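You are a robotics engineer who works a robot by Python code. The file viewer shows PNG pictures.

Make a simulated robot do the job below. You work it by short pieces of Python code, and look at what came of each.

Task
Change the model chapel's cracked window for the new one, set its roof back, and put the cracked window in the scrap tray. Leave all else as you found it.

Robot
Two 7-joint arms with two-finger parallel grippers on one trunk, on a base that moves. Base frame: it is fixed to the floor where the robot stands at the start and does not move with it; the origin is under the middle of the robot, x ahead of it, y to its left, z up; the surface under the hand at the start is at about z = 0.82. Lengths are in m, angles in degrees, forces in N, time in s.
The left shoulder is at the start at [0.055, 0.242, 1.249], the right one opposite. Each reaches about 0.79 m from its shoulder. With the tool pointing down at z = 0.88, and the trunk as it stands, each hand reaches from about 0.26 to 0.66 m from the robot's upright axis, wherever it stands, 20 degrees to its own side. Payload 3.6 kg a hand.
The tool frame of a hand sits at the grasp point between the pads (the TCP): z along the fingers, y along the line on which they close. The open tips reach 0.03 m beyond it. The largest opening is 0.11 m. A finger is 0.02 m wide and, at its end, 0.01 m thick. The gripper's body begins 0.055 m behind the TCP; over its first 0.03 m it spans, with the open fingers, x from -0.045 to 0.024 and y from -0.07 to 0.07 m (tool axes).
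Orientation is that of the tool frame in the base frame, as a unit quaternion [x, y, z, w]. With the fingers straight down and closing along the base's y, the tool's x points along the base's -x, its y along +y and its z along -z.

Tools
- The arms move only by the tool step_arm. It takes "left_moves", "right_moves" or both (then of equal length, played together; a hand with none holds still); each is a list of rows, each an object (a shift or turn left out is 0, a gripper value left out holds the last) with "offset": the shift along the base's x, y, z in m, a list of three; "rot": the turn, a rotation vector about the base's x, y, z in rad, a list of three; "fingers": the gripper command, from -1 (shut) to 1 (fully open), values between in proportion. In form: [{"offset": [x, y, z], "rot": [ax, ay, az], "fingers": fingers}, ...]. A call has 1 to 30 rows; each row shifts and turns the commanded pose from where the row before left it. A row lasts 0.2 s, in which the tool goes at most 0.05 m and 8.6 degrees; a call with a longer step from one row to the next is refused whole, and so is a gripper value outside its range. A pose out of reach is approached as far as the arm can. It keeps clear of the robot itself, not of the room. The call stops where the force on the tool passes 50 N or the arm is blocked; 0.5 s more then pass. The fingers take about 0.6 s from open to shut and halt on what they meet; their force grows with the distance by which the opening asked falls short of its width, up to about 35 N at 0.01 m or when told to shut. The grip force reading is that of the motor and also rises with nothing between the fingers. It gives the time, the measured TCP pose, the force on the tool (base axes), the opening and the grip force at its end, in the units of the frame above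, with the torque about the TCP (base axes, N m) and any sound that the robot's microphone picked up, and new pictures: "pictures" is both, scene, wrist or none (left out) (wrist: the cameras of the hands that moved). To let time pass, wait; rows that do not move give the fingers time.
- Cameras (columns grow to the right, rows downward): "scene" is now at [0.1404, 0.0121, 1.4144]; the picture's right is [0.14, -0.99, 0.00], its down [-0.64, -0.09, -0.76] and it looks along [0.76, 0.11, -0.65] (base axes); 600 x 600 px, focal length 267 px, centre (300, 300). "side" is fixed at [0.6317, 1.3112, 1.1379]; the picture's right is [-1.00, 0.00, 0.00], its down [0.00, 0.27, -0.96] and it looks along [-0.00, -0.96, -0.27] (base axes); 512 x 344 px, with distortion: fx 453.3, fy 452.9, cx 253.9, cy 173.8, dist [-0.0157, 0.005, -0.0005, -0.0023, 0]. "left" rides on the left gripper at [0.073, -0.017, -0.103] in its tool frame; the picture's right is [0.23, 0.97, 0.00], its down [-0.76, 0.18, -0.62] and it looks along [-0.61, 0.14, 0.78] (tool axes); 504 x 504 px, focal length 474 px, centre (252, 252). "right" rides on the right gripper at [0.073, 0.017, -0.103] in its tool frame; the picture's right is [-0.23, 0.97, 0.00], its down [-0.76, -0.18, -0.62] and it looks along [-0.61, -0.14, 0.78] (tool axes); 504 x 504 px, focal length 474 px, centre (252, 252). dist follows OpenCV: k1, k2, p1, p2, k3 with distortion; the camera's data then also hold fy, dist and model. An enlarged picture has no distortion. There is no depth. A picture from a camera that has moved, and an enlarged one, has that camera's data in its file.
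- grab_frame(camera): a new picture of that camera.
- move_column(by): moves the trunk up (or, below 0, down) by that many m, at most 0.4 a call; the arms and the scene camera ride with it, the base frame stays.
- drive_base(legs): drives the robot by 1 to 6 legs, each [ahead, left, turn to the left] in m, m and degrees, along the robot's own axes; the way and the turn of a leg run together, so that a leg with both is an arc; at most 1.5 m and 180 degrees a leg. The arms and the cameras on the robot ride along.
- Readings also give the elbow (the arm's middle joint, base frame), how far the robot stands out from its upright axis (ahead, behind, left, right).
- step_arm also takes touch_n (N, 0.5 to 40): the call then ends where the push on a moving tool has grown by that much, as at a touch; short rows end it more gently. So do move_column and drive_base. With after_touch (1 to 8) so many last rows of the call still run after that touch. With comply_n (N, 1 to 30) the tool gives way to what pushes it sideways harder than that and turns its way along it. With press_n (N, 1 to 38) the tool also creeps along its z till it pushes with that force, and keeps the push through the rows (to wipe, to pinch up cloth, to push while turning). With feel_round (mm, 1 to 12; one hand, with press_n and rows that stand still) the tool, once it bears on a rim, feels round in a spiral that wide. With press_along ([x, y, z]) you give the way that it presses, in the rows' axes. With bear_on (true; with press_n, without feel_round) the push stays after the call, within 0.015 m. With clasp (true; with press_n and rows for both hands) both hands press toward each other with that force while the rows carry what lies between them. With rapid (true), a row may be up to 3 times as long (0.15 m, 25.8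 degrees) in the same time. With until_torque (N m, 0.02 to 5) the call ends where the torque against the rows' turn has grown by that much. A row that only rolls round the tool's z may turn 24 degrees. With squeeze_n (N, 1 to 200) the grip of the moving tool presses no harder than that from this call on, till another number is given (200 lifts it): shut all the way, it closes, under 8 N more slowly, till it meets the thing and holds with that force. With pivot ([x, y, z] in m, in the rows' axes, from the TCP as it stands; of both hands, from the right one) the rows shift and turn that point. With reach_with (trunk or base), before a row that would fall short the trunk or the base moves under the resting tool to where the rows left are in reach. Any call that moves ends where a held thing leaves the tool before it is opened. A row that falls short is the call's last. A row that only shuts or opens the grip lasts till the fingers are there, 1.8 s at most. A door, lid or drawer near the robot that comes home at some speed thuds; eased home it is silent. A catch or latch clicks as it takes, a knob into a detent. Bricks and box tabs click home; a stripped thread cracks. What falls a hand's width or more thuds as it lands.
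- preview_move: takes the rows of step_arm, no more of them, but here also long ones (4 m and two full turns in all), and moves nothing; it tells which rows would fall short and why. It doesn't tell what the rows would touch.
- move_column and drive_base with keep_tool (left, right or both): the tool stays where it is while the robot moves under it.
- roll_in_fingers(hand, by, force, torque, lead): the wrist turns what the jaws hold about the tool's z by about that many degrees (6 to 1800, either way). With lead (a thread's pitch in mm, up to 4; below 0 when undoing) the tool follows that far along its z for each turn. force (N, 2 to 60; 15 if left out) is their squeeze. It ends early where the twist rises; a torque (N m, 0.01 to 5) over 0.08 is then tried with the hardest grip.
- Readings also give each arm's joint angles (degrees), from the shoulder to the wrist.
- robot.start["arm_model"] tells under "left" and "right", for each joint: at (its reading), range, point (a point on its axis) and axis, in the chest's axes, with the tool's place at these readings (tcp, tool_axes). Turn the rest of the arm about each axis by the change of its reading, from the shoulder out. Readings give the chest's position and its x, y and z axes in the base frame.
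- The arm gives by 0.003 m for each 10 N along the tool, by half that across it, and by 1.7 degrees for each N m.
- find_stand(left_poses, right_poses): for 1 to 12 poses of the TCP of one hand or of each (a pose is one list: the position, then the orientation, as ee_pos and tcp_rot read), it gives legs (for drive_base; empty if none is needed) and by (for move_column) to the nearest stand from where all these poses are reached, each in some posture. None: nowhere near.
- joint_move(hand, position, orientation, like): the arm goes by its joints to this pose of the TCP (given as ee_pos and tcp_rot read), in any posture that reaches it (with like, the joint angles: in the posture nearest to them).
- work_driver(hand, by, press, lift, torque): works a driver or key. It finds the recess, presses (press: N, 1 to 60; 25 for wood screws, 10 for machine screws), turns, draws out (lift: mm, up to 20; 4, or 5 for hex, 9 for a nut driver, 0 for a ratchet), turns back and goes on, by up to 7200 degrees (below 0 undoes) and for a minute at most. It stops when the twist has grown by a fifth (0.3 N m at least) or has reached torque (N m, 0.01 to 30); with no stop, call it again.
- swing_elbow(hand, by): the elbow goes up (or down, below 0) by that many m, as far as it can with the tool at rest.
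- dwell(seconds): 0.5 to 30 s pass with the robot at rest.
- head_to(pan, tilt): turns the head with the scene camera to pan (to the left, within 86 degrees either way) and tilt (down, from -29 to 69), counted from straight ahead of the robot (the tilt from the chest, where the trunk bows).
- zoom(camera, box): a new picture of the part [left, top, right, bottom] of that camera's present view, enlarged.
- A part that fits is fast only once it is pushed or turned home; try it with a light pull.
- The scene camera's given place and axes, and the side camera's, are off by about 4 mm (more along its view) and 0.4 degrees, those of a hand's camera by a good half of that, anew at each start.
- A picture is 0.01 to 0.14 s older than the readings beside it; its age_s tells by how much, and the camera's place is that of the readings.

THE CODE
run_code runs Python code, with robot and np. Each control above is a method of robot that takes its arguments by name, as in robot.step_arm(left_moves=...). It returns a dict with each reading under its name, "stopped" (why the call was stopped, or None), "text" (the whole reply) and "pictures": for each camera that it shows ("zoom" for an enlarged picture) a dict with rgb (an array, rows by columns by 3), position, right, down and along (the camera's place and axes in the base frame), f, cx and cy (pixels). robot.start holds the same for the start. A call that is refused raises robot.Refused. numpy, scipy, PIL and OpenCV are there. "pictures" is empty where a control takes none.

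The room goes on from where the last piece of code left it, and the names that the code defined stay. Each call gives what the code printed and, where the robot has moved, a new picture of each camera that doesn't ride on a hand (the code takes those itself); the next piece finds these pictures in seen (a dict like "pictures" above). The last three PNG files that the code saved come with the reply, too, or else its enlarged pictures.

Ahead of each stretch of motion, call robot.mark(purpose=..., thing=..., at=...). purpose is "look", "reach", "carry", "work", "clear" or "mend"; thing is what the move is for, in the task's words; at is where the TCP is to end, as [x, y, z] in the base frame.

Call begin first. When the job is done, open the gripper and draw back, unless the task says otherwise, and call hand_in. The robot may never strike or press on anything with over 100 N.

Request:
begin()

```text
The code runs in /workdir/runs/start0.
time: 0.0
left_ee_pos: [0.4083, 0.3696, 1.0571]
left_tcp_rot: [-0.001, 1.0, 0.0, 0.0]
left_contact_force: [-0.8, -0.5, 0.0]
left_ft_torque: [0.02, -0.05, -0.01]
left_grip_width: 0.1101
left_grip_force: 0.1
left_joint angles: [-31.1, 122.6, 20.8, 114.1, 127.7, -73.2, 56.3]
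left_elbow: [0.1823, 0.4971, 1.3741]
right_ee_pos: [0.4627, -0.066, 1.0559]
right_tcp_rot: [-0.001, 1.0, -0.001, -0.001]
right_contact_force: [-0.9, -0.6, 0.0]
right_ft_torque: [0.01, 0.0, 0.0]
right_grip_width: 0.1099
right_grip_force: 0.0
right_joint angles: [107.5, 21.0, -106.1, 96.3, -107.4, 92.3, -134.9]
right_elbow: [0.3515, -0.3289, 1.3068]
trunk travel left (down, up): [-0.364, 0.399]
robot x, y, heading: [-0.0041, 0.0023, -0.2]
stands out: [0.522, 0.27, 0.578, 0.394]
chest position: [0.0344, 0.0005, 1.2504]
chest axes: [[0.9953, 0.0, -0.0966], [0.0, 1.0, -0.0001], [0.0966, 0.0001, 0.9953]]
head pan, tilt: [8.0, 40.2]
at 0 s; pictures: scene, side
```

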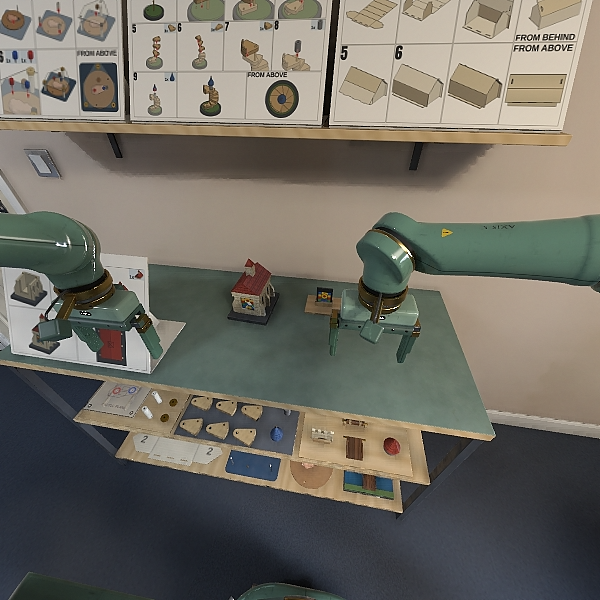

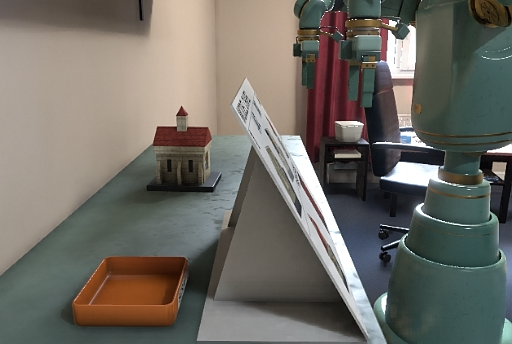

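```python
from PIL import Image
def save(p,name):
    Image.fromarray(np.asarray(p['rgb']).astype(np.uint8)).save(name)
def Z(cam,box,name):
    r=robot.zoom(camera=cam,box=box); p=r['pictures']['zoom']; save(p,name); return p
z1=Z('scene',[205,240,305,340],'z1.png')
z2=Z('scene',[285,260,365,340],'z2.png')
z3=Z('side',[130,95,240,205],'z3.png')
print(z1.keys(), z1['rgb'].shape, {k:v for k,v in z1.items() if k!='rgb'})
print(robot.start.keys())
```

```text
dict_keys(['position', 'right', 'down', 'along', 'f', 'cx', 'cy', 'age_s', 'rgb']) (600, 600, 3) {'position': array([0.1404, 0.0121, 1.4144]), 'right': array([ 1.386e-01, -9.904e-01,  1.000e-04]), 'down': array([-0.6396, -0.0896, -0.7634]), 'along': array([ 0.7561,  0.1058, -0.6459]), 'f': 1601.6, 'cx': 570.0, 'cy': 360.0, 'age_s': 0.046}
dict_keys(['stopped', 'text', 'time', 'left_ee_pos', 'left_tcp_rot', 'left_contact_force', 'left_ft_torque', 'left_grip_width', 'left_grip_force', 'left_joint angles', 'left_elbow', 'right_ee_pos', 'right_tcp_rot', 'right_contact_force', 'right_ft_torque', 'right_grip_width', 'right_grip_force', 'right_joint angles', 'right_elbow', 'trunk travel left (down, up)', 'robot x, y, heading', 'stands out', 'chest position', 'chest axes', 'head pan, tilt', 'pictures', 'arm_model'])
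at 0 s; pictures: z1.png, z2.png, z3.png
```

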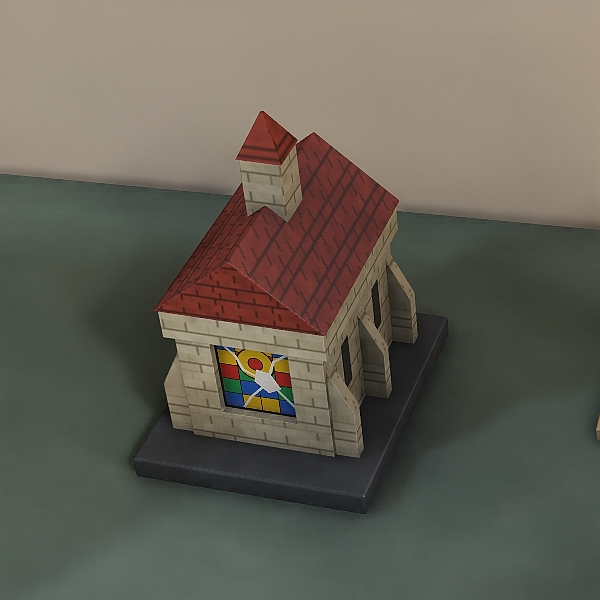

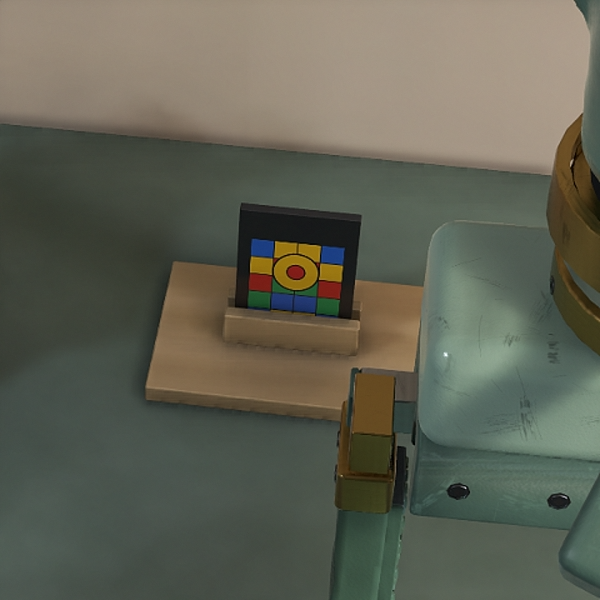

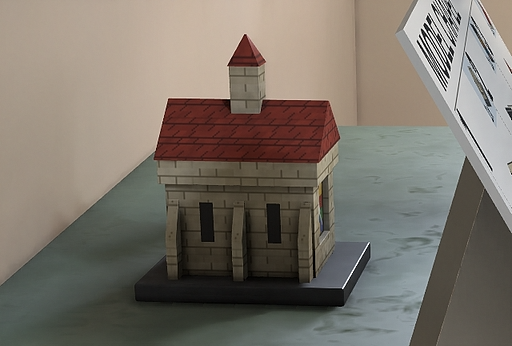

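```python
z4=Z('scene',[0,230,170,400],'z4.png')
L=robot.grab_frame(camera='left')['pictures']['left']; save(L,'L.png')
R=robot.grab_frame(camera='right')['pictures']['right']; save(R,'R.png')
print(robot.start['arm_model'])
```

```text
{'left': {'at': [-31.13, 122.58, 20.75, 114.06, 127.72, -73.17, 56.3], 'range': [[-66.0, 170.0], [-23.0, 147.0], [-147.0, 147.0], [2.0, 144.0], [-164.0, 164.0], [-164.0, 164.0], [-172.0, 172.0]], 'point': [[0.0194, 0.1735, 0.0002], [0.0194, 0.2415, 0.0003], [0.0454, 0.3204, 0.0434], [0.134, 0.4989, 0.1375], [0.2227, 0.4713, 0.1106], [0.3712, 0.37, 0.0331], [0.3766, 0.37, -0.0216]], 'axis': [[0.0, -1.0, -0.0001], [0.8563, 0.0001, -0.5165], [-0.2781, -0.8426, -0.4612], [-0.1036, 0.5036, -0.8577], [-0.7586, 0.5176, 0.3956], [-0.7651, -0.4817, 0.4273], [-0.0974, -0.0007, 0.9952]], 'slides': [False, False, False, False, False, False, False], 'tcp': [0.3897, 0.3701, -0.1559], 'tool_axes': [[-0.9952, -0.0011, -0.0974], [-0.0012, 1.0, 0.0006], [0.0974, 0.0007, -0.9952]]}, 'right': {'at': [107.53, 20.97, -106.1, 96.33, -107.4, 92.34, -134.9], 'range': [[-66.0, 170.0], [-23.0, 147.0], [-147.0, 147.0], [2.0, 144.0], [-164.0, 164.0], [-164.0, 164.0], [-172.0, 172.0]], 'point': [[0.0194, -0.1739, 0.0002], [0.0194, -0.2419, 0.0002], [0.1027, -0.2754, 0.0265], [0.3091, -0.3274, 0.0834], [0.3649, -0.2491, 0.0734], [0.4258, -0.0667, 0.0361], [0.4311, -0.0667, -0.0186]], 'axis': [[0.0, -1.0, -0.0001], [0.3016, 0.0001, -0.9534], [0.8903, -0.358, 0.2816], [-0.1951, 0.2588, 0.946], [0.3108, 0.9312, -0.1906], [-0.5627, 0.611, -0.5569], [0.0962, -0.0001, -0.9954]], 'slides': [False, False, False, False, False, False, False], 'tcp': [0.444, -0.0667, -0.153], 'tool_axes': [[-0.9954, -0.0004, -0.0962], [-0.0004, 1.0, -0.0001], [0.0962, -0.0001, -0.9954]]}}
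at 0 s; pictures: z4.png, L.png, R.png
```

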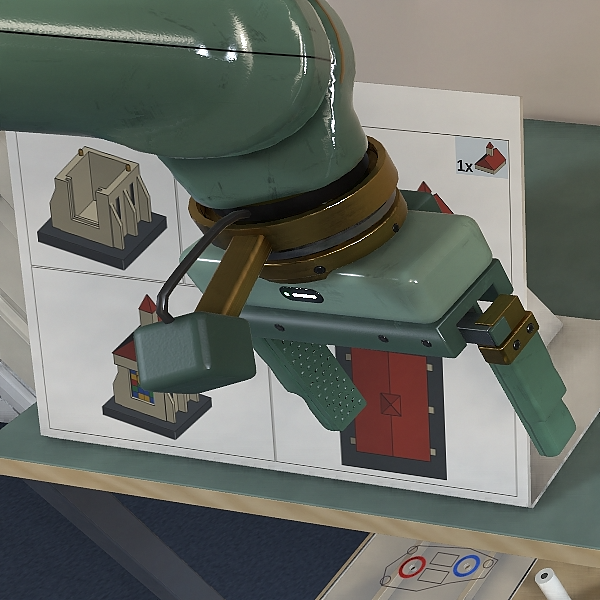

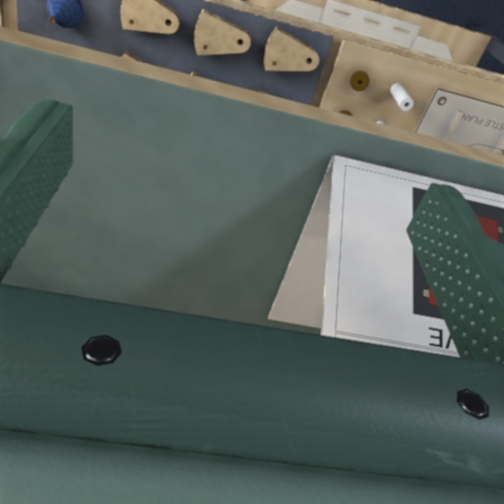

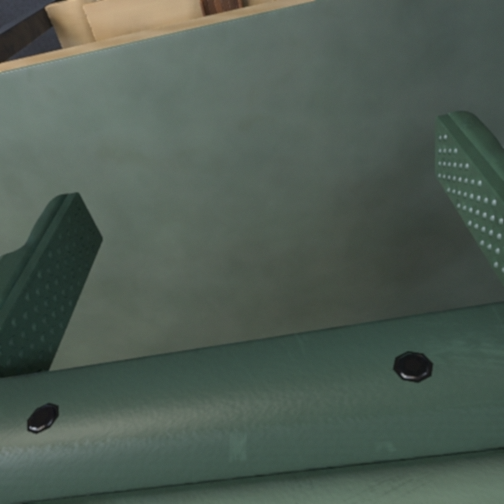

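```python
z5=Z('scene',[5,262,55,312],'z5.png')
z6=Z('side',[50,230,220,344],'z6.png')
z7=Z('scene',[224,254,284,314],'z7.png')
print(L['position'],L['right'],L['down'],L['along'])
print(R['position'],R['right'],R['down'],R['along'])
print({k:v for k,v in z3.items() if k!='rgb'},z3['rgb'].shape)
```

```text
[0.3355 0.3527 1.1603] [-2.290e-01  9.734e-01 -7.000e-04] [0.7607 0.1795 0.6238] [ 0.6074  0.1424 -0.7816]
[ 0.3904 -0.0494  1.1572] [ 2.277e-01  9.737e-01 -4.000e-04] [ 0.7616 -0.178   0.6232] [ 0.6067 -0.1423 -0.7821]
{'position': array([0.6317, 1.3112, 1.1379]), 'right': array([-1.    ,  0.0017,  0.    ]), 'down': array([ 4.000e-04,  2.691e-01, -9.631e-01]), 'along': array([-0.0016, -0.9631, -0.2691]), 'f': 1423.0, 'cx': 472.1, 'cy': 247.5, 'age_s': 0.087} (346, 512, 3)
at 0 s; pictures: z5.png, z6.png, z7.png
```

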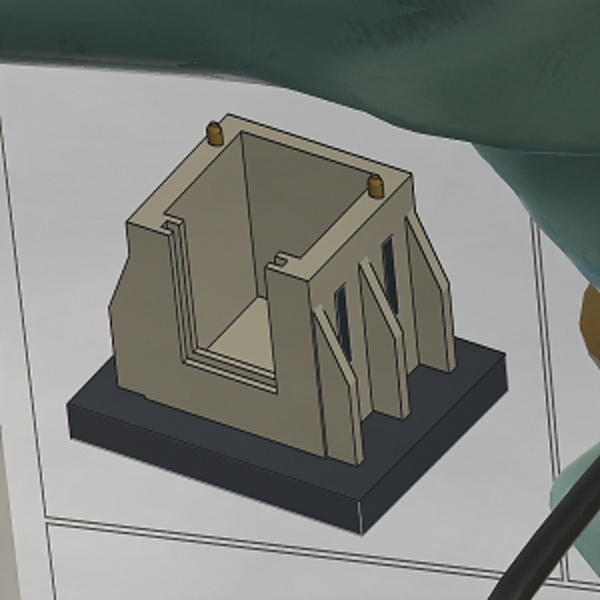

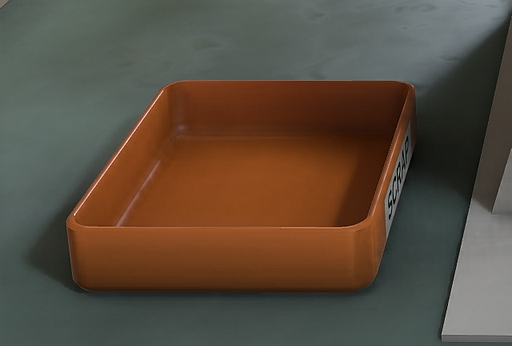

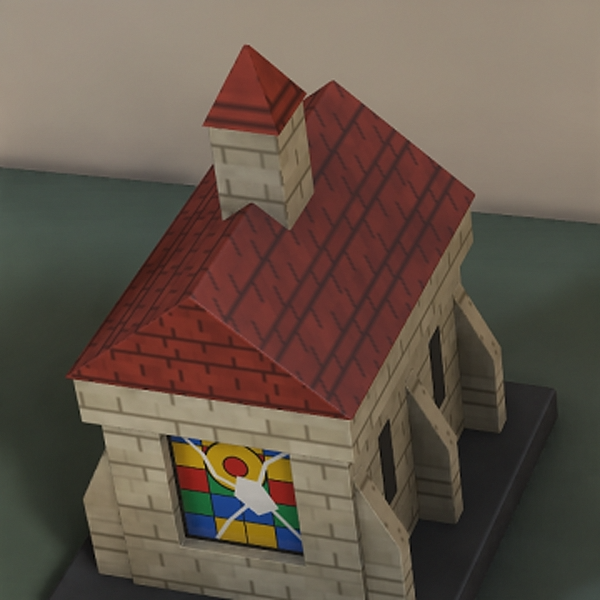

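```python
np.set_printoptions(precision=4,suppress=True)
def ray(p,u,v):
    d=np.array(p['along'])+np.array(p['right'])*(u-p['cx'])/p['f']+np.array(p['down'])*(v-p['cy'])/p.get('fy',p['f'])
    return np.array(p['position']),d/np.linalg.norm(d)
def atz(p,u,v,z):
    o,d=ray(p,u,v); return o+d*(z-o[2])/d[2]
def tri(*obs):
    A=np.zeros((3,3));b=np.zeros(3);rs=[]
    for p,u,v in obs:
        o,d=ray(p,u,v);M=np.eye(3)-np.outer(d,d);A+=M;b+=M@o;rs.append((o,M))
    X=np.linalg.solve(A,b)
    return X,[round(float(np.linalg.norm(M@(X-o))),4) for o,M in rs]
def proj(p,X):
    d=np.array(X)-np.array(p['position']);z=d@np.array(p['along'])
    return np.array([p['cx']+p['f']*(d@np.array(p['right']))/z,p['cy']+p.get('fy',p['f'])*(d@np.array(p['down']))/z]).T
for n,a,b in [('tip',(262,111),(245,34)),('eaveFL',(155,310),(320,162)),('eaveFR',(325,335),(340,137)),('ridgeF',(227,263),(329,100)),('ridgeB',(313,133),(168,98)),('baseFLtop',(134,461),(345,290)),('baseFRtop',(365,499),(370,243)),('baseFLbot',(136,476),(344,306))]:
    print(n,*tri((z1,*a),(z3,*b)))
print('tray')
for uv in [(66,222),(372,222),(416,84),(168,82)]:
    print(atz(z6,*uv,0.85))
for uv in [(75,290),(372,290)]:
    print(atz(z6,*uv,0.82))
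print('stand')
for uv in [(146,402),(335,420)]:
    print(atz(z2,*uv,0.82))
S0=robot.start['pictures']['scene']; D0=robot.start['pictures']['side']
print('table',[atz(S0,*uv,0.82) for uv in [(495,435),(440,291),(150,266),(0,360)]])
print('card',[atz(S0,*uv,0.82) for uv in [(150,373),(186,322),(12,353)]])
print('card top',tri((S0,148,257),(D0,232,105)),)
print('card base',[atz(D0,*uv,0.82) for uv in [(198,340),(224,210)]])
```

```text
tip [0.7953 0.2562 1.0032] [0.0045, 0.0045]
eaveFL [0.7372 0.305  0.9179] [0.0039, 0.0039]
eaveFR [0.7303 0.2156 0.9182] [0.0045, 0.0045]
ridgeF [0.7337 0.2613 0.9551] [0.0045, 0.0045]
ridgeB [0.8555 0.2516 0.9542] [0.0051, 0.0051]
baseFLtop [0.7192 0.3255 0.8277] [0.0041, 0.0041]
baseFRtop [0.7094 0.1977 0.8274] [0.0045, 0.0045]
baseFLbot [0.72   0.3268 0.8158] [0.0042, 0.0042]
tray
[0.8431 0.8431 0.85  ]
[0.7245 0.8433 0.85  ]
[0.724  0.7239 0.85  ]
[0.8416 0.7216 0.85  ]
[0.8427 0.8434 0.82  ]
[0.7259 0.8436 0.82  ]
stand
[0.7704 0.0856 0.82  ]
[0.7705 0.0038 0.82  ]
table [array([ 0.4479, -0.3698,  0.82  ]), array([ 0.9555, -0.3816,  0.82  ]), array([0.9633, 0.742 , 0.82  ]), array([0.4723, 0.8837, 0.82  ])]
card [array([0.4904, 0.4557, 0.82  ]), array([0.6806, 0.4493, 0.82  ]), array([0.4978, 0.8741, 0.82  ])]
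card top (array([0.6755, 0.4869, 1.0446]), [0.0093, 0.0093])
card base [array([0.6939, 0.8697, 0.82  ]), array([0.6908, 0.4462, 0.82  ])]
at 0 s; pictures: none, as the robot has not moved
```

```python
def atx(p,u,v,x):
    o,d=ray(p,u,v); return o+d*(x-o[0])/d[0]
def aty(p,u,v,y):
    o,d=ray(p,u,v); return o+d*(y-o[1])/d[1]
z8=Z('scene',[380,90,600,310],'z8.png')
z9=Z('side',[0,0,256,172],'z9.png')
z10=Z('scene',[150,400,350,600],'z10.png')
print(tri((S0,414,170),(D0,141,20)))
for x in [0.8,0.85,0.9,0.95,1.0]:
    print(x,atx(S0,300,137,x),atx(S0,570,144,x),atx(S0,414,170,x))
from scipy.spatial.transform import Rotation as Ro
def qdown(yaw,):
    return (Ro.from_euler('z',yaw,degrees=True)*Ro.from_quat([0,1,0,0])).as_quat()
def P(p,yaw): return list(map(float,p))+list(map(float,qdown(yaw)))
for yl,yr in [(-94.5,85.5),(85.5,-94.5),(-94.5,-94.5),(85.5,85.5)]:
    r=robot.find_stand(left_poses=[P([0.738,0.26,0.91],yl),P([0.738,0.26,0.99],yl)],right_poses=[P([0.795,0.256,0.975],yr),P([0.795,0.256,1.02],yr),P([0.80,0.03,0.885],yr),P([0.738,0.26,0.91],yr),P([0.738,0.26,0.99],yr)])
    print(yl,yr,r['text'])
```

```text
(array([ 0.9824, -0.1914,  1.2152]), [0.0054, 0.0054])
0.8 [0.8    0.1044 1.311 ] [ 0.8    -0.4261  1.3107] [ 0.8   -0.148  1.254]
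0.85 [0.85   0.1114 1.3032] [ 0.85   -0.4593  1.3029] [ 0.85   -0.1602  1.2418]
0.9 [0.9    0.1184 1.2954] [ 0.9    -0.4925  1.295 ] [ 0.9    -0.1723  1.2297]
0.95 [0.95   0.1254 1.2875] [ 0.95   -0.5257  1.2872] [ 0.95   -0.1845  1.2175]
1.0 [1.     0.1324 1.2797] [ 1.     -0.5589  1.2793] [ 1.     -0.1966  1.2054]
-94.5 85.5 legs: None
by: None
85.5 -94.5 legs: None
by: None
-94.5 -94.5 legs: None
by: None
85.5 85.5 legs: None
by: None
at 0 s; pictures: scene, side, z8.png, z9.png, z10.png
```

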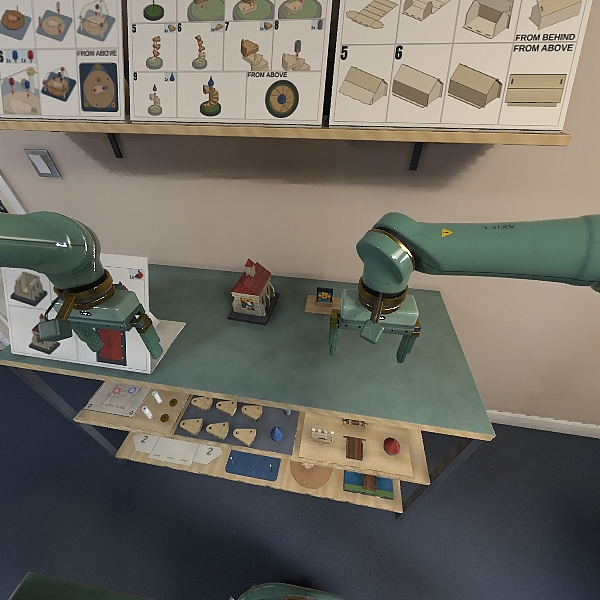

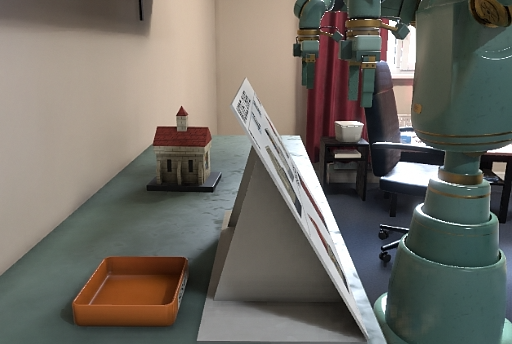

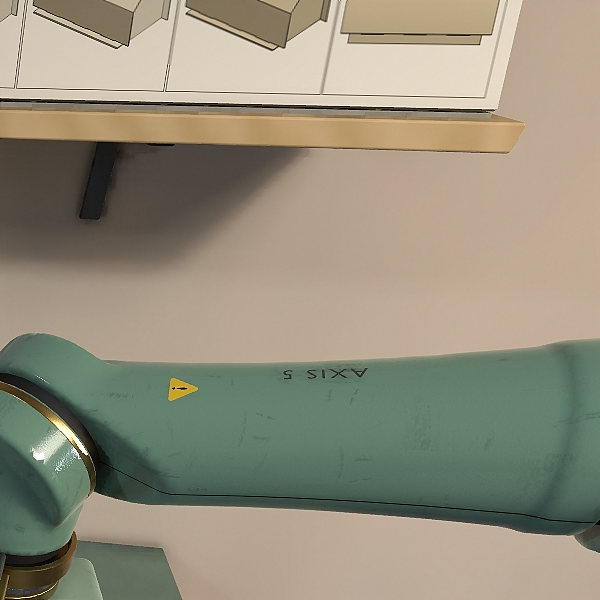

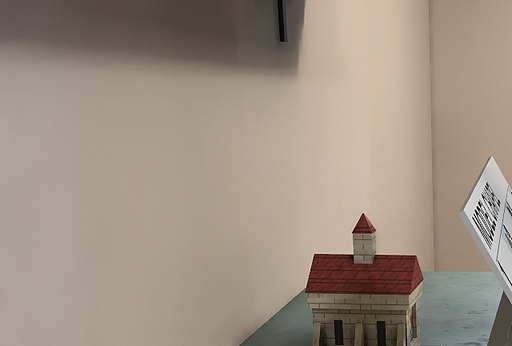

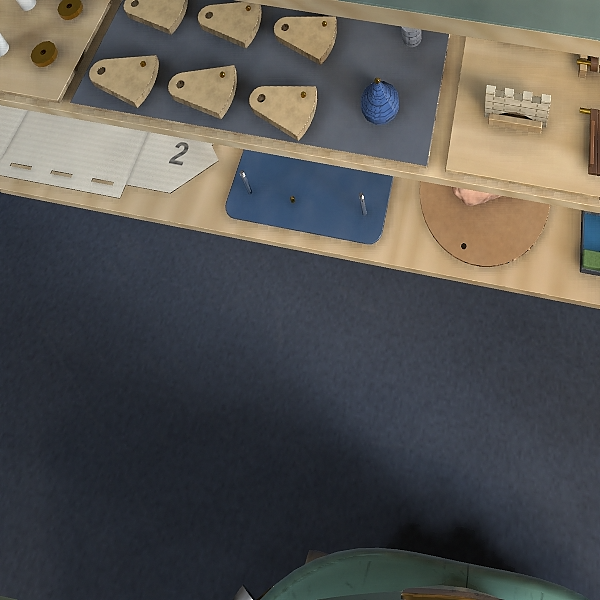

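```python
import time
def fs(**k):
    t=time.time()
    try:
        r=robot.find_stand(**k); return r['text'].replace('\n',' '),round(time.time()-t,1)
    except Exception as e: return str(e)
for yaw in [-94.5,-4.5,85.5]:
    print('R turret',yaw,fs(right_poses=[P([0.795,0.256,0.975],yaw)]))
    print('L turret',yaw,fs(left_poses=[P([0.795,0.256,0.975],yaw)]))
for yaw in [-94.5,85.5]:
    print('R slot',yaw,fs(right_poses=[P([0.738,0.26,0.91],yaw)]))
    print('L slot',yaw,fs(left_poses=[P([0.738,0.26,0.91],yaw)]))
    print('R new',yaw,fs(right_poses=[P([0.80,0.03,0.885],yaw)]))
```

```text
R turret -94.5 ('legs: [[0.15, 0.225, 0.0], [0.0, 0.0, 30.0]] by: -0.2', 0.5)
L turret -94.5 ('legs: [[0.15, 0.0, 0.0], [0.0, 0.0, -15.0]] by: -0.2', 0.7)
R turret -4.5 ('legs: [[0.15, 0.225, 0.0], [0.0, 0.0, 30.0]] by: -0.2', 0.6)
L turret -4.5 ('legs: [[0.15, 0.0, 0.0], [0.0, 0.0, -15.0]] by: -0.2', 0.5)
R turret 85.5 ('legs: [[0.15, 0.225, 0.0], [0.0, 0.0, 30.0]] by: -0.2', 0.5)
L turret 85.5 ('legs: [[0.15, 0.0, 0.0], [0.0, 0.0, -15.0]] by: -0.2', 0.6)
R slot -94.5 ('legs: [[0.15, 0.225, 0.0], [0.0, 0.0, 15.0]] by: -0.2', 0.6)
L slot -94.5 ('legs: [[0.15, 0.0, 0.0]] by: -0.2', 0.5)
R new -94.5 ('legs: [[0.15, 0.15, 0.0], [0.0, 0.0, 15.0]] by: -0.2', 0.5)
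R slot 85.5 ('legs: [[0.15, 0.225, 0.0], [0.0, 0.0, 15.0]] by: -0.2', 0.5)
L slot 85.5 ('legs: [[0.15, 0.0, 0.0]] by: -0.2', 0.5)
R new 85.5 ('legs: [[0.15, 0.15, 0.0], [0.0, 0.0, 15.0]] by: -0.2', 0.5)
at 0 s; pictures: scene, side
```

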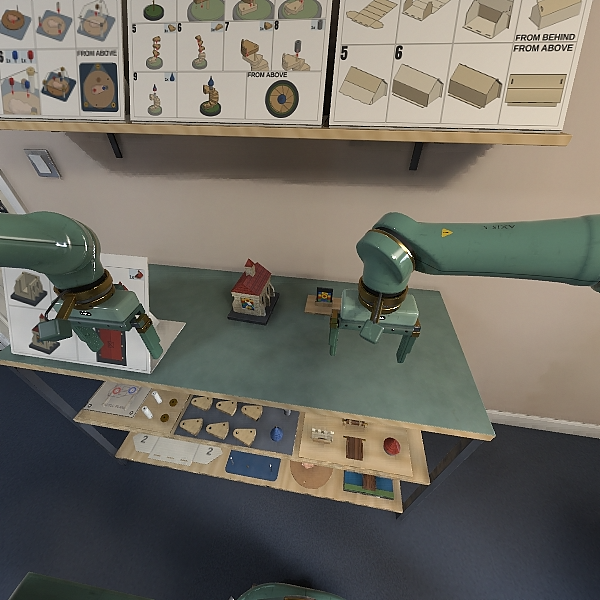

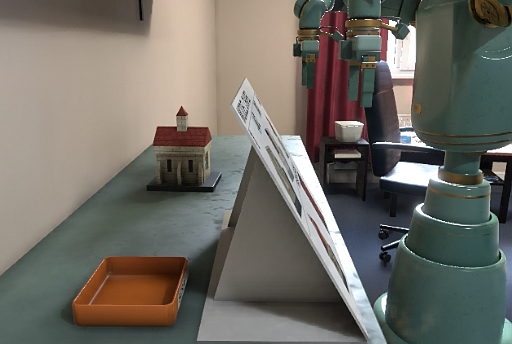

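```python
for z in [0.9,1.0]:
  for x in [0.55,0.6,0.63,0.66,0.7,0.73,0.76,0.79,0.82,0.85,0.9]:
    print(z,x,fs(left_poses=[P([x,0.242,z],0)],right_poses=[P([x,-0.242,z],0)]))
r=robot.preview_move(right_moves=[{'offset':[0.02,-0.0176,-0.015]}]*10+[{'offset':[0.02,0,0]}]*3); print(r['text'])
```

```text
0.9 0.55 ('legs: [] by: -0.1', 0.6)
0.9 0.6 ('legs: [] by: -0.2', 0.8)
0.9 0.63 ('legs: [[0.075, 0.0, 0.0]] by: -0.1', 0.7)
0.9 0.66 ('legs: [[0.15, 0.0, 0.0]] by: 0.0', 0.6)
0.9 0.7 ('legs: [[0.15, 0.0, 0.0]] by: -0.1', 0.7)
0.9 0.73 ('legs: [[0.15, 0.0, 0.0]] by: -0.2', 0.7)
0.9 0.76 ('legs: [[0.15, 0.0, 0.0]] by: -0.3', 0.7)
0.9 0.79 ('legs: [[0.15, 0.0, 0.0]] by: -0.3', 0.6)
0.9 0.82 ('legs: [[0.15, 0.0, 0.0]] by: -0.3', 0.7)
0.9 0.85 ('legs: [[0.15, 0.0, 0.0]] by: -0.3', 0.6)
0.9 0.9 ('legs: None by: None', 0.6)
1.0 0.55 ('legs: [] by: -0.1', 0.6)
1.0 0.6 ('legs: [[0.075, 0.0, 0.0]] by: 0.0', 0.7)
1.0 0.63 ('legs: [[0.075, 0.0, 0.0]] by: -0.1', 0.8)
1.0 0.66 ('legs: [[0.15, 0.0, 0.0]] by: 0.0', 0.7)
1.0 0.7 ('legs: [[0.15, 0.0, 0.0]] by: -0.1', 0.6)
1.0 0.73 ('legs: [[0.15, 0.0, 0.0]] by: -0.2', 0.5)
1.0 0.76 ('legs: [[0.15, 0.0, 0.0]] by: -0.3', 0.5)
1.0 0.79 ('legs: [[0.15, 0.0, 0.0]] by: -0.3', 0.6)
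1.0 0.82 ('legs: [[0.15, 0.0, 0.0]] by: -0.3', 0.5)
1.0 0.85 ('legs: None by: None', 0.5)
1.0 0.9 ('legs: None by: None', 0.5)
right hand would fall short: row 8, 9, 10, 11, 12, 13 (row 8: joint 7 at its end (1 is at the shoulder); short by 0.021 m and 0.0 degrees; the last pose is in reach with the trunk moved by -0.2 m; with reach_with the robot looks for a place from which the rows are in reach)
at 0 s; pictures: scene, side
```

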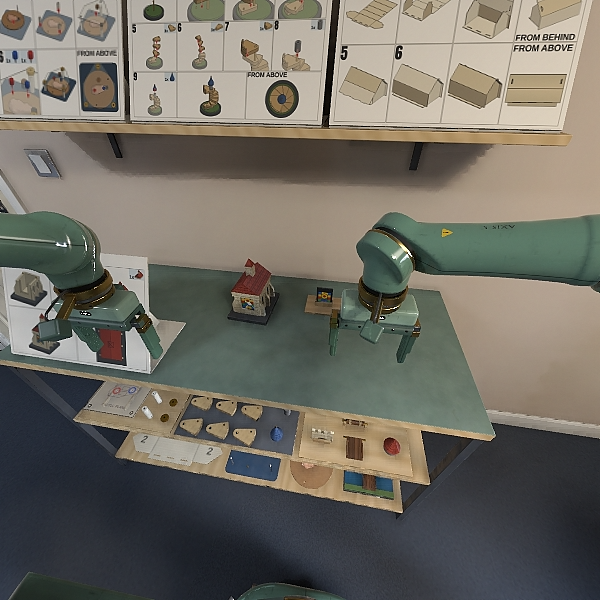

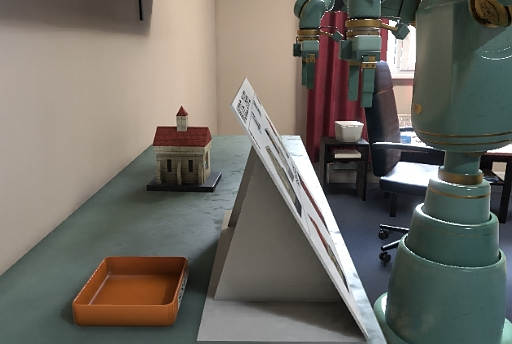

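```python
z11=Z('scene',[370,400,510,540],'z11.png')
z12=Z('side',[190,60,400,344],'z12.png')
z13=Z('scene',[90,240,240,390],'z13.png')
print(z12['rgb'].shape)
```

```text
(346, 512, 3)
at 0 s; pictures: z11.png, z12.png, z13.png
```

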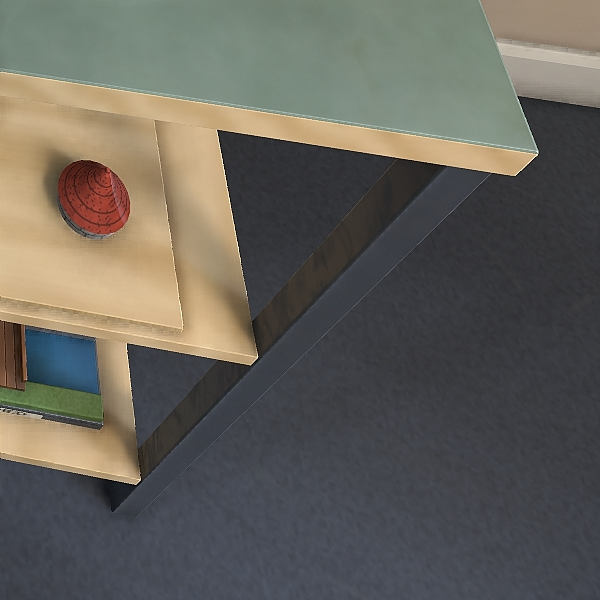

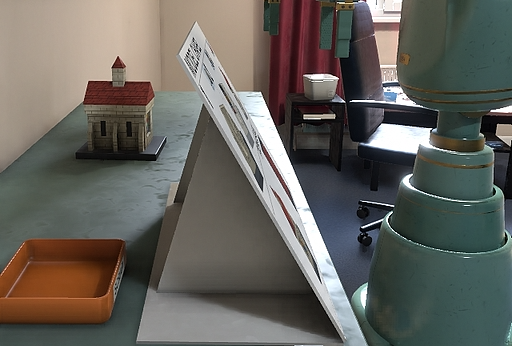

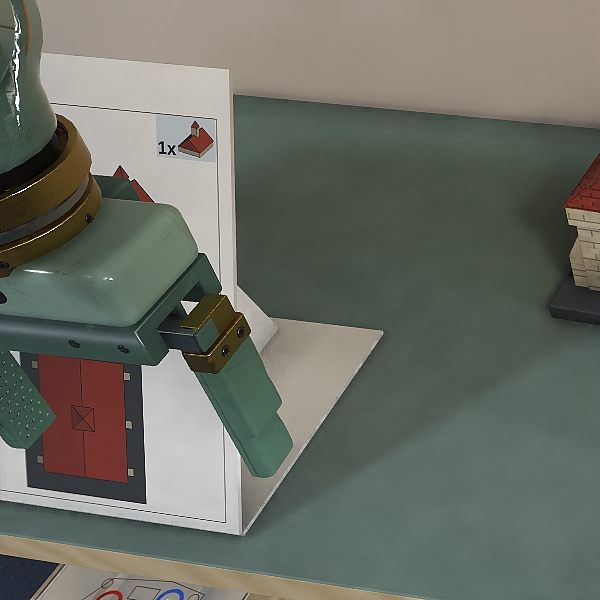

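```python
print('leg',atz(z11,115,512,0),atz(z11,135,517,0))
print('card top',tri((z13,229,69),(z12,196,22)), aty(z12,178,54,0.87))
AM=robot.start['arm_model']
def fk(hand,q):
    m=AM[hand]; T=np.eye(4); pts=[]
    for i in range(7):
        p=np.array(m['point'][i]);a=np.array(m['axis'][i]);a=a/np.linalg.norm(a)
        pts.append((T@np.r_[p,1])[:3])
        Rm=Ro.from_rotvec(a*np.radians(q[i]-m['at'][i])).as_matrix()
        J=np.eye(4);J[:3,:3]=Rm;J[:3,3]=p-Rm@p
        T=T@J
    tcp=(T@np.r_[m['tcp'],1])[:3]; Rt=T[:3,:3]@np.array(m['tool_axes']).T
    return tcp,Rt,np.array(pts)
from scipy.optimize import least_squares
def ik(hand,pos,Rm,cp,cR,q0,elb=None):
    rg=np.array(AM[hand]['range'])
    def f(q):
        t,Rt,pts=fk(hand,q)
        e=[(cp+cR@t-pos)*100,Ro.from_matrix(cR@Rt@Rm.T).as_rotvec()*20,(q-q0)*0.0005]
        if elb is not None: e.append([((cp+cR@pts[3])[2]-elb)*3])
        return np.concatenate(e)
    s=least_squares(f,np.clip(q0,rg[:,0]+.1,rg[:,1]-.1),bounds=(rg[:,0],rg[:,1]))
    t,Rt,pts=fk(hand,s.x)
    return s.x,np.linalg.norm(cp+cR@t-pos),cp+cR@pts[3]
st=robot.start
cp0=np.array(st['chest position']);cR0=np.array(st['chest axes']).T
t,Rt,_=fk('right',AM['right']['at']);print(cp0+cR0@t,cR0@Rt)
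def Rd(yaw,lean=0,pitch=0):
    return (Ro.from_euler('z',yaw,degrees=True)*Ro.from_quat([0,1,0,0])*Ro.from_euler('y',lean,degrees=True)*Ro.from_euler('x',pitch,degrees=True))
def follow(hand,wps,cp,cR,q,n=6):
    from scipy.spatial.transform import Slerp
    q=np.array(q,float)
    for nm,p,Rr in wps:
        t,Rt,_=fk(hand,q);p0=cp+cR@t;R0=Ro.from_matrix(cR@Rt)
        sl=Slerp([0,1],Ro.concatenate([R0,Rr]));me=0
        for s in np.linspace(0,1,n+1)[1:]:
            q,e,el=ik(hand,p0+(np.array(p)-p0)*s,sl(s).as_matrix(),cp,cR,q);me=max(me,e)
        print(hand,nm,q.round(0),round(me,4),el.round(3))
    return q
cp=np.array([0.17+0.06,0.27,1.13]);cR=Ro.from_euler('y',9,degrees=True).as_matrix()
follow('right',[('pre',[0.75,0.2,1.05],Rd(-94.5,-20)),('turret',[0.795,0.246,0.985],Rd(-94.5,-20)),('down',[0.65,0.05,0.9],Rd(-94.5,-20)),('new',[0.8,0.03,0.9],Rd(-94.5)),('slotup',[0.738,0.26,0.99],Rd(-94.5)),('slot',[0.738,0.26,0.92],Rd(-94.5))],cp,cR,AM['right']['at'])
print(Rd(-94.5,-20).as_matrix())
for yw in [-94.5,85.5]:
  follow('left',[('wait',[0.6,0.38,1.05],Rd(yw)),('slotup',[0.738,0.26,0.99],Rd(yw)),('slot',[0.738,0.26,0.92],Rd(yw))],cp,cR,AM['left']['at'])
```

```text
leg [ 0.4519 -0.3512  0.    ] [ 0.4507 -0.3699  0.    ]
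card top (array([0.643 , 0.4534, 1.0804]), [0.0032, 0.0032]) [0.653  0.87   1.0845]
[ 0.4615 -0.0662  1.0552] [[-1.     -0.0004 -0.0004]
 [-0.0004  1.     -0.0002]
 [ 0.0004 -0.0002 -1.    ]]
right pre [ 121.   -3. -115.   51. -113.  126.  -84.] 0.0 [0.541 0.07  1.234]
right turret [ 107.  -23. -128.   11. -107.  123.  -98.] 0.0093 [0.527 0.171 1.146]
right down [ 116.   31. -122.  103. -118.  101.  -49.] 0.0 [ 0.52  -0.113  1.196]
right new [ 105.   26. -112.   59. -102.   92.  -83.] 0.0 [ 0.541 -0.085  1.148]
right slotup [ 114.    3. -106.   62. -101.  101.  -61.] 0.0 [0.554 0.037 1.2  ]
right slot [ 106.    4. -107.   63. -104.   94.  -56.] 0.0 [0.561 0.036 1.159]
[[ 0.0737  0.9969 -0.0268]
 [ 0.9368 -0.0785 -0.341 ]
 [-0.342   0.     -0.9397]]
left wait [ -63.  147.   90.  111.  145. -114.   22.] 0.0011 [0.513 0.657 1.212]
left slotup [-66. 147.  79. 102. 120. -73.  -7.] 0.0929 [0.518 0.658 1.194]
left slot [-66. 147.  69. 104. 113. -62. -10.] 0.1036 [0.519 0.659 1.189]
left wait [-39. 147.  60. 113. 147. -83. 172.] 0.0143 [0.464 0.66  1.301]
left slotup [-66. 147.  78. 101. 120. -73. 172.] 0.0924 [0.519 0.658 1.193]
left slot [-66. 147.  69. 104. 113. -62. 170.] 0.1035 [0.519 0.659 1.189]
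at 0 s; pictures: none, as the robot has not moved
```

```python
def cur(hand,r=None):
    r=r or last
    return np.array(r[hand+'_ee_pos']),Ro.from_quat(r[hand+'_tcp_rot'])
last=robot.start
def longrows(hand,wps):
    p,Rr=cur(hand);rows=[]
    for q,Rq in wps:
        rows.append({'offset':list(map(float,np.array(q)-p)),'rot':list(map(float,(Rq*Rr.inv()).as_rotvec()))});p=np.array(q);Rr=Rq
    return rows
def equiv(p,Rr,base,hd,sx=0.09,sz=1.11,pitch=10):
    B=Ro.from_euler('z',hd,degrees=True);C=B*Ro.from_euler('y',pitch,degrees=True)
    c=np.r_[base,0]+B.apply([sx-0.019,0,sz])
    T=Ro.from_matrix(cR0)*C.inv()
    return cp0+T.apply(np.array(p)-c),T*Rr
b=[0.155,0.2];hd=4
for yw in [-94.5,85.5]:
    w=[equiv(p,Rd(yw),b,hd) for p in [[0.52,0.38,1.05],[0.738,0.26,0.99],[0.738,0.26,0.92]]]
    print(yw,robot.preview_move(left_moves=longrows('left',w))['text'])
w=[equiv(p,r_,b,hd) for p,r_ in [([0.79,0.215,1.04],Rd(-94.5,30)),([0.795,0.246,0.985],Rd(-94.5,30)),([0.795,0.246,1.02],Rd(-94.5,30)),([0.62,0.05,0.9],Rd(-94.5,30)),([0.8,0.03,0.9],Rd(-94.5)),([0.738,0.26,0.99],Rd(-94.5)),([0.738,0.26,0.92],Rd(-94.5))]]
print(robot.preview_move(right_moves=longrows('right',w))['text'])
```

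```text
-94.5 left hand would fall short: row 2, 3 (row 2: joint 2 at its end (1 is at the shoulder); short by 0.174 m and 0.0 degrees; another posture of the arm reaches the last pose; with reach_with the robot looks for a place from which the rows are in reach)
85.5 left hand would fall short: row 2, 3 (row 2: joint 2, 7 at its end (1 is at the shoulder); short by 0.236 m and 0.0 degrees; another posture of the arm reaches the last pose; with reach_with the robot looks for a place from which the rows are in reach)
every row is in reach
at 0 s; pictures: scene, side
```

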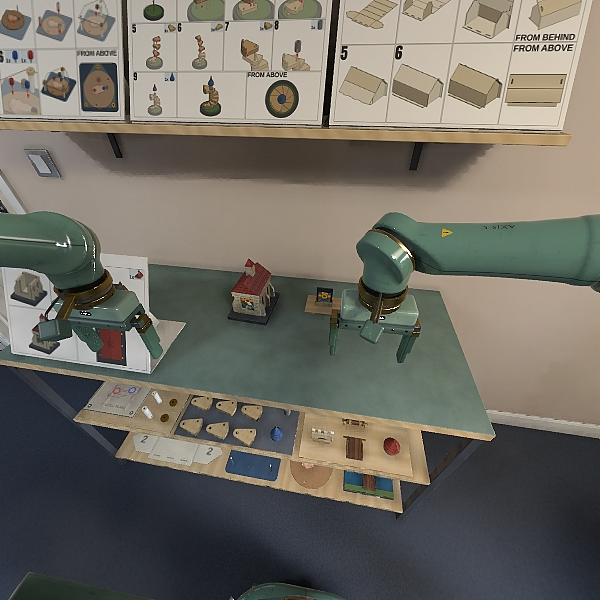

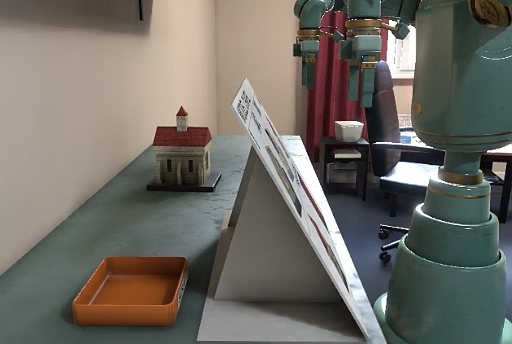

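```python
def chest(base,hd,sx=0.09,sz=1.11,pitch=10):
    B=Ro.from_euler('z',hd,degrees=True);C=B*Ro.from_euler('y',pitch,degrees=True)
    return np.r_[base,0]+B.apply([sx-0.019,0,sz]),C.as_matrix()
cp,cR=chest(b,hd)
for ez in [1.15,1.2,1.23]:
    q,e,el=ik('left',np.array([0.738,0.26,0.92]),Rd(-94.5).as_matrix(),cp,cR,np.array([110,10,-110,60,110,-90,0.]),ez)
    print(q.round(0),e,el)
    if ez==1.2: qs=q
q=follow('left',[('up',[0.738,0.26,0.99],Rd(-94.5)),('wait',[0.56,0.36,1.0],Rd(-94.5))],cp,cR,qs)
B=Ro.from_euler('z',hd,degrees=True)
pw=B.inv().apply(np.array([0.56,0.36,1.0])-np.r_[b,0]);print(pw)
cpl,cRl=chest([0,0],0)
for c_,R_ in [(cp0,cR0),(cpl,cRl)]:
    q1,e,el=ik('left',pw,Rd(-98.5).as_matrix(),c_,R_,q);print(q1.round(0),e,el)
    qa=np.array(AM['left']['at'])
    for s in np.linspace(0,1,6):
        t,Rt,pts=fk('left',qa+(q1-qa)*s);print('  ',(c_+R_@t).round(3),(R_@Rt[:,2]).round(2),(c_+R_@pts[3]).round(3))
```

```text
[ 109.    4. -107.   63.  135.  -96.  -14.] 1.787860574256441e-07 [0.5379 0.4653 1.1498]
[ 120.   -1. -129.   63.  152.  -81.  -26.] 1.1462152822422454e-06 [0.5275 0.4377 1.1987]
[ 125.   -6. -141.   63.  164.  -75.  -35.] 1.141870160525205e-05 [0.5189 0.4148 1.2187]
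left up [ 127.   -1. -126.   60.  159.  -90.  -25.] 0.0 [0.515 0.438 1.231]
left wait [ 150.   27. -131.  120.  146.  -72.  -12.] 0.0 [0.42  0.581 1.315]
[0.4152 0.1314 1.    ]
[ 125.   20. -139.  112.  122.  -56.  -11.] 2.4916123035370323e-07 [0.3246 0.3321 1.3777]
   [0.407 0.371 1.058] [ 0.  0. -1.] [0.181 0.499 1.374]
   [0.371 0.425 1.027] [ 0.11 -0.25 -0.96] [0.088 0.548 1.306]
   [0.382 0.326 0.977] [ 0.12 -0.57 -0.81] [0.101 0.548 1.2  ]
   [0.395 0.164 0.983] [-0.05 -0.71 -0.71] [0.205 0.502 1.16 ]
   [0.376 0.073 0.991] [-0.2  -0.5  -0.84] [0.308 0.425 1.233]
   [0.415 0.131 1.   ] [-0.  0. -1.] [0.325 0.332 1.378]
[ 150.   27. -131.  120.  146.  -72.  -12.] 6.15479696520796e-13 [0.2913 0.3611 1.3151]
   [0.428 0.37  0.889] [-0.08  0.   -1.  ] [0.227 0.499 1.222]
   [0.4   0.411 0.9  ] [ 0.07 -0.27 -0.96] [0.125 0.546 1.171]
   [0.418 0.314 0.895] [ 0.11 -0.62 -0.78] [0.135 0.55  1.075]
   [0.429 0.169 0.94 ] [-0.08 -0.74 -0.67] [0.239 0.512 1.056]
   [0.401 0.087 0.974] [-0.21 -0.5  -0.84] [0.323 0.445 1.158]
   [0.415 0.131 1.   ] [-0.  0. -1.] [0.291 0.361 1.315]
at 0 s; pictures: none, as the robot has not moved
```

```python
def show(r,hands=('left','right')):
    global last
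    last=r
    print('t',r['time'],'stopped:',r['stopped'])
    for h in hands:
        Rr=Ro.from_quat(r[h+'_tcp_rot']); e=(Ro.from_quat([0,1,0,0]).inv()*Rr).as_euler('ZYX',degrees=True)
        print(h,np.array(r[h+'_ee_pos']),'yaw/lean/pitch',np.array([-e[0],e[1],e[2]]).round(2),'F',r[h+'_contact_force'],'T',r[h+'_ft_torque'],'w',r[h+'_grip_width'],r[h+'_grip_force'],'q',r[h+'_joint angles'],'el',r[h+'_elbow'])
    known=set(robot.start.keys())
    for k in r:
        if k not in known: print(k,r[k])
robot.mark(purpose='reach',thing='cracked window',at=[0.415,0.15,1.02])
r=robot.joint_move(hand='left',position=[0.415,0.15,1.02],orientation=list(map(float,Rd(-98.5).as_quat())),like=[120,25,-128,112,120,-66,-8]);show(r)
robot.mark(purpose='reach',thing="chapel's roof",at=[0.795,0.246,0.985])
r=robot.move_column(by=-0.14,keep_tool='both');show(r);print(r['text'])
```

```text
t 4.8 stopped: None
left [0.4152 0.1491 1.0192] yaw/lean/pitch [-98.76   0.15   0.17] F [0.3, 0.6, 1.4] T [0.03, -0.03, -0.02] w 0.1101 0.1 q [120.9, 30.4, -128.8, 114.5, 120.6, -69.5, -6.2] el [0.314, 0.3805, 1.3532]
right [ 0.4627 -0.0661  1.056 ] yaw/lean/pitch [0.11 0.11 0.11] F [-0.3, 1.1, 0.4] T [-0.02, 0.01, 0.0] w 0.1099 0.1 q [107.4, 20.9, -106.1, 96.2, -107.4, 92.3, -134.9] el [0.3515, -0.3289, 1.3068]
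t 7.6 stopped: None
left [0.4146 0.151  1.0206] yaw/lean/pitch [-98.76   0.07   0.09] F [0.6, -0.2, 0.7] T [0.03, 0.0, 0.02] w 0.1101 0.0 q [148.9, 35.6, -121.8, 121.7, 145.8, -85.1, -3.6] el [0.2978, 0.4038, 1.2877]
right [ 0.4626 -0.0679  1.0554] yaw/lean/pitch [0.11 0.   0.11] F [0.7, 0.3, 0.8] T [0.0, -0.02, -0.01] w 0.1099 0.1 q [130.3, 23.5, -97.3, 101.3, -99.5, 108.2, -138.7] el [0.3669, -0.3389, 1.2385]
time: 7.6
left_ee_pos: [0.4146, 0.151, 1.0206]
left_tcp_rot: [0.759, 0.651, 0.0, -0.001]
left_contact_force: [0.6, -0.2, 0.7]
left_ft_torque: [0.03, 0.0, 0.02]
left_grip_width: 0.1101
left_grip_force: 0.0
left_joint angles: [148.9, 35.6, -121.8, 121.7, 145.8, -85.1, -3.6]
left_elbow: [0.2978, 0.4038, 1.2877]
right_ee_pos: [0.4626, -0.0679, 1.0554]
right_tcp_rot: [-0.001, 1.0, -0.001, 0.0]
right_contact_force: [0.7, 0.3, 0.8]
right_ft_torque: [0.0, -0.02, -0.01]
right_grip_width: 0.1099
right_grip_force: 0.1
right_joint angles: [130.3, 23.5, -97.3, 101.3, -99.5, 108.2, -138.7]
right_elbow: [0.3669, -0.3389, 1.2385]
trunk travel left (down, up): [-0.224, 0.539]
robot x, y, heading: [-0.0041, 0.0023, -0.2]
stands out: [0.521, 0.27, 0.477, 0.4]
chest position: [0.0812, -0.0005, 1.1089]
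chest axes: [[0.9743, 0.0, -0.2254], [0.0, 1.0, 0.0], [0.2254, 0.0, 0.9743]]
head pan, tilt: [8.0, 40.2]
at 8 s; pictures: scene, side
```

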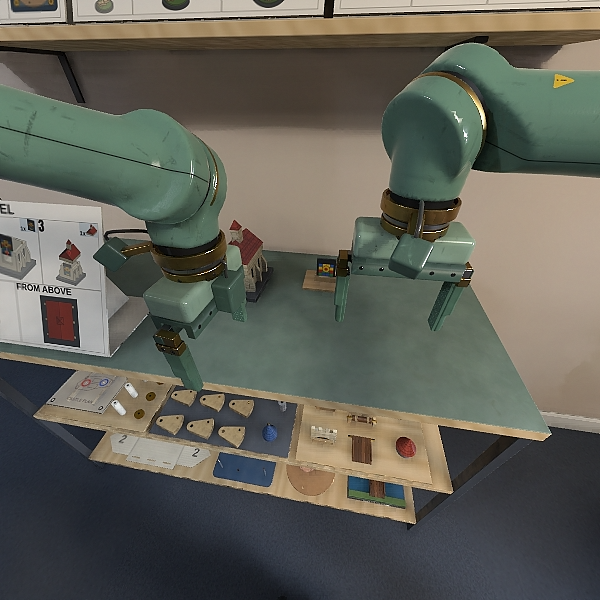

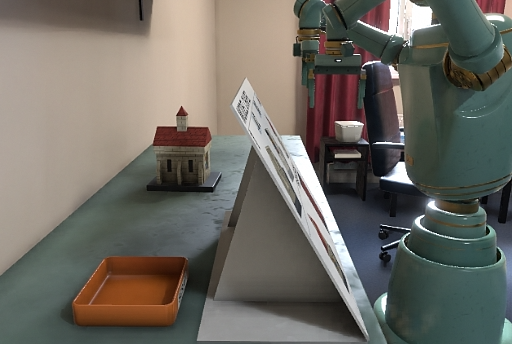

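```python
S1=seen['scene']
z14=Z('scene',[0,200,120,320],'z14.png')
z15=Z('scene',[295,240,360,305],'z15.png')
print(S1['position'])
print('shelf',[atx(S1,300,38,x) for x in (0.75,0.8,0.85)],[atx(S0,300,137,x) for x in (0.75,0.8,0.85)])
```

```text
[0.1998 0.0119 1.2698]
shelf [array([0.75  , 0.0889, 1.3112]), array([0.8   , 0.0959, 1.3149]), array([0.85  , 0.1029, 1.3187])] [array([0.75  , 0.0974, 1.3189]), array([0.8   , 0.1044, 1.311 ]), array([0.85  , 0.1114, 1.3032])]
at 8 s; pictures: z14.png, z15.png
```

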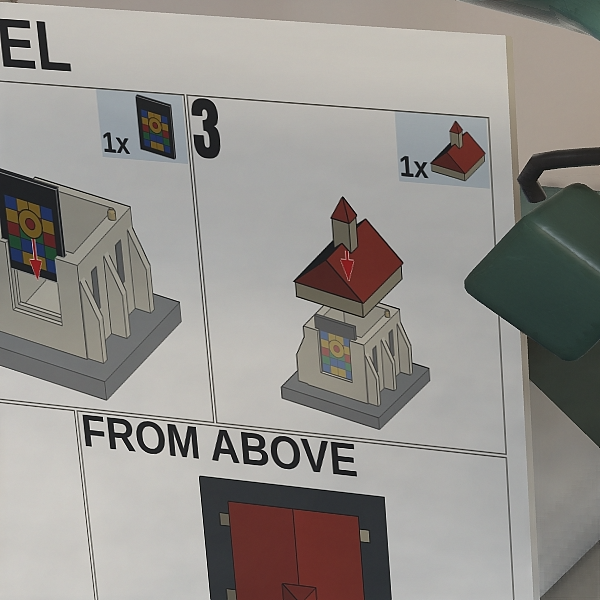

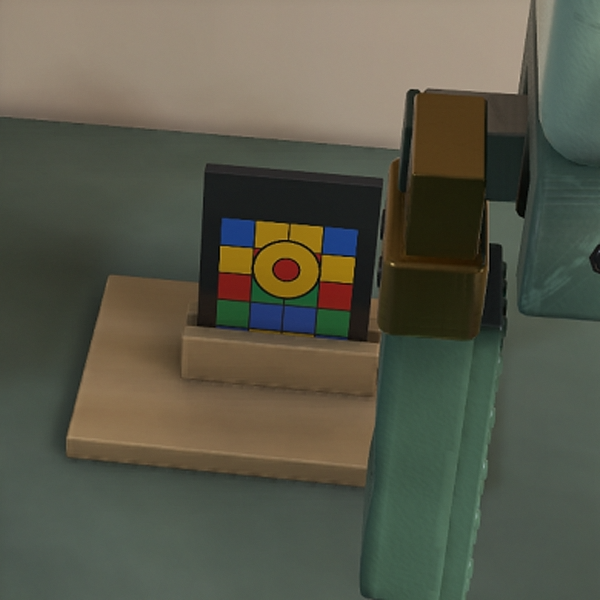

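```python
robot.mark(purpose='reach',thing="chapel's roof",at=[0.795,0.246,0.985])
r=robot.drive_base(legs=[[0.16,0.2,3.2]]);show(r);print(r['robot x, y, heading'],r['chest position'])
S2=r['pictures']['scene'];print(S2['position'])
print(proj(S2,[0.78,0.256,0.9]),proj(S2,[0.8,0.03,0.86]))
```

```text
t 10.4 stopped: None
left [0.5585 0.3775 1.0207] yaw/lean/pitch [-95.27   0.     0.  ] F [-0.5, 0.2, 0.1] T [0.0, 0.0, -0.04] w 0.1101 0.1 q [148.9, 35.6, -121.8, 121.7, 145.7, -85.0, -3.6] el [0.4277, 0.6229, 1.2866]
right [0.6183 0.1648 1.055 ] yaw/lean/pitch [3.44 0.   0.  ] F [-0.6, -0.5, -0.5] T [-0.03, -0.02, 0.0] w 0.1099 0.1 q [130.2, 23.5, -97.4, 101.3, -99.5, 108.2, -138.7] el [0.5373, -0.1103, 1.2382]
[0.1513, 0.2035, 3.4] [0.2342, 0.2076, 1.1102]
[0.351  0.227  1.2699]
[326.5866 303.4356] [431.6895 325.1276]
at 10 s; pictures: scene, side
```

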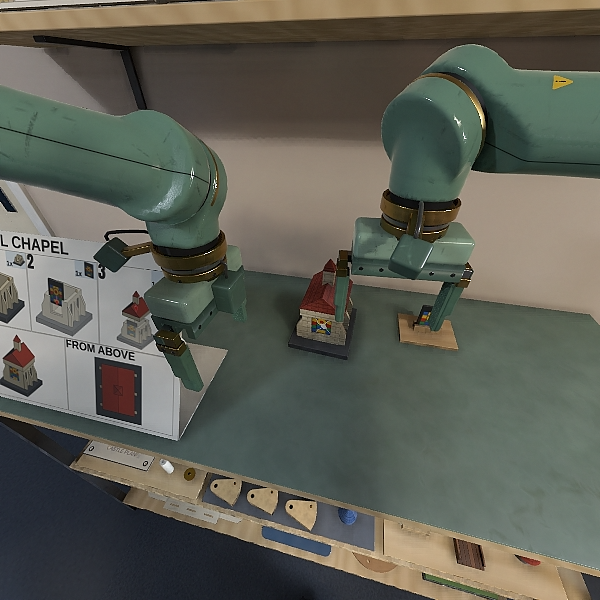

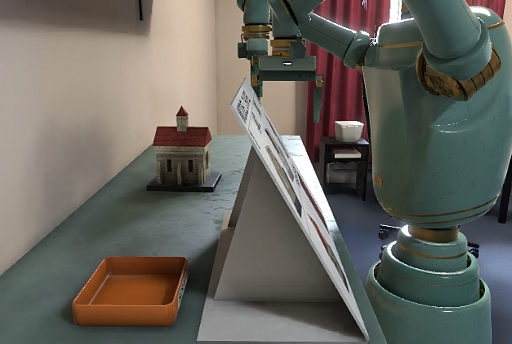

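```python
def G(cam,name):
    p=robot.grab_frame(camera=cam)['pictures'][cam]; save(p,name); return p
z16=Z('scene',[270,255,378,363],'z16.png')
R1=G('right','R1.png');L1=G('left','L1.png')
```

```text
at 10 s; pictures: z16.png, R1.png, L1.png
```

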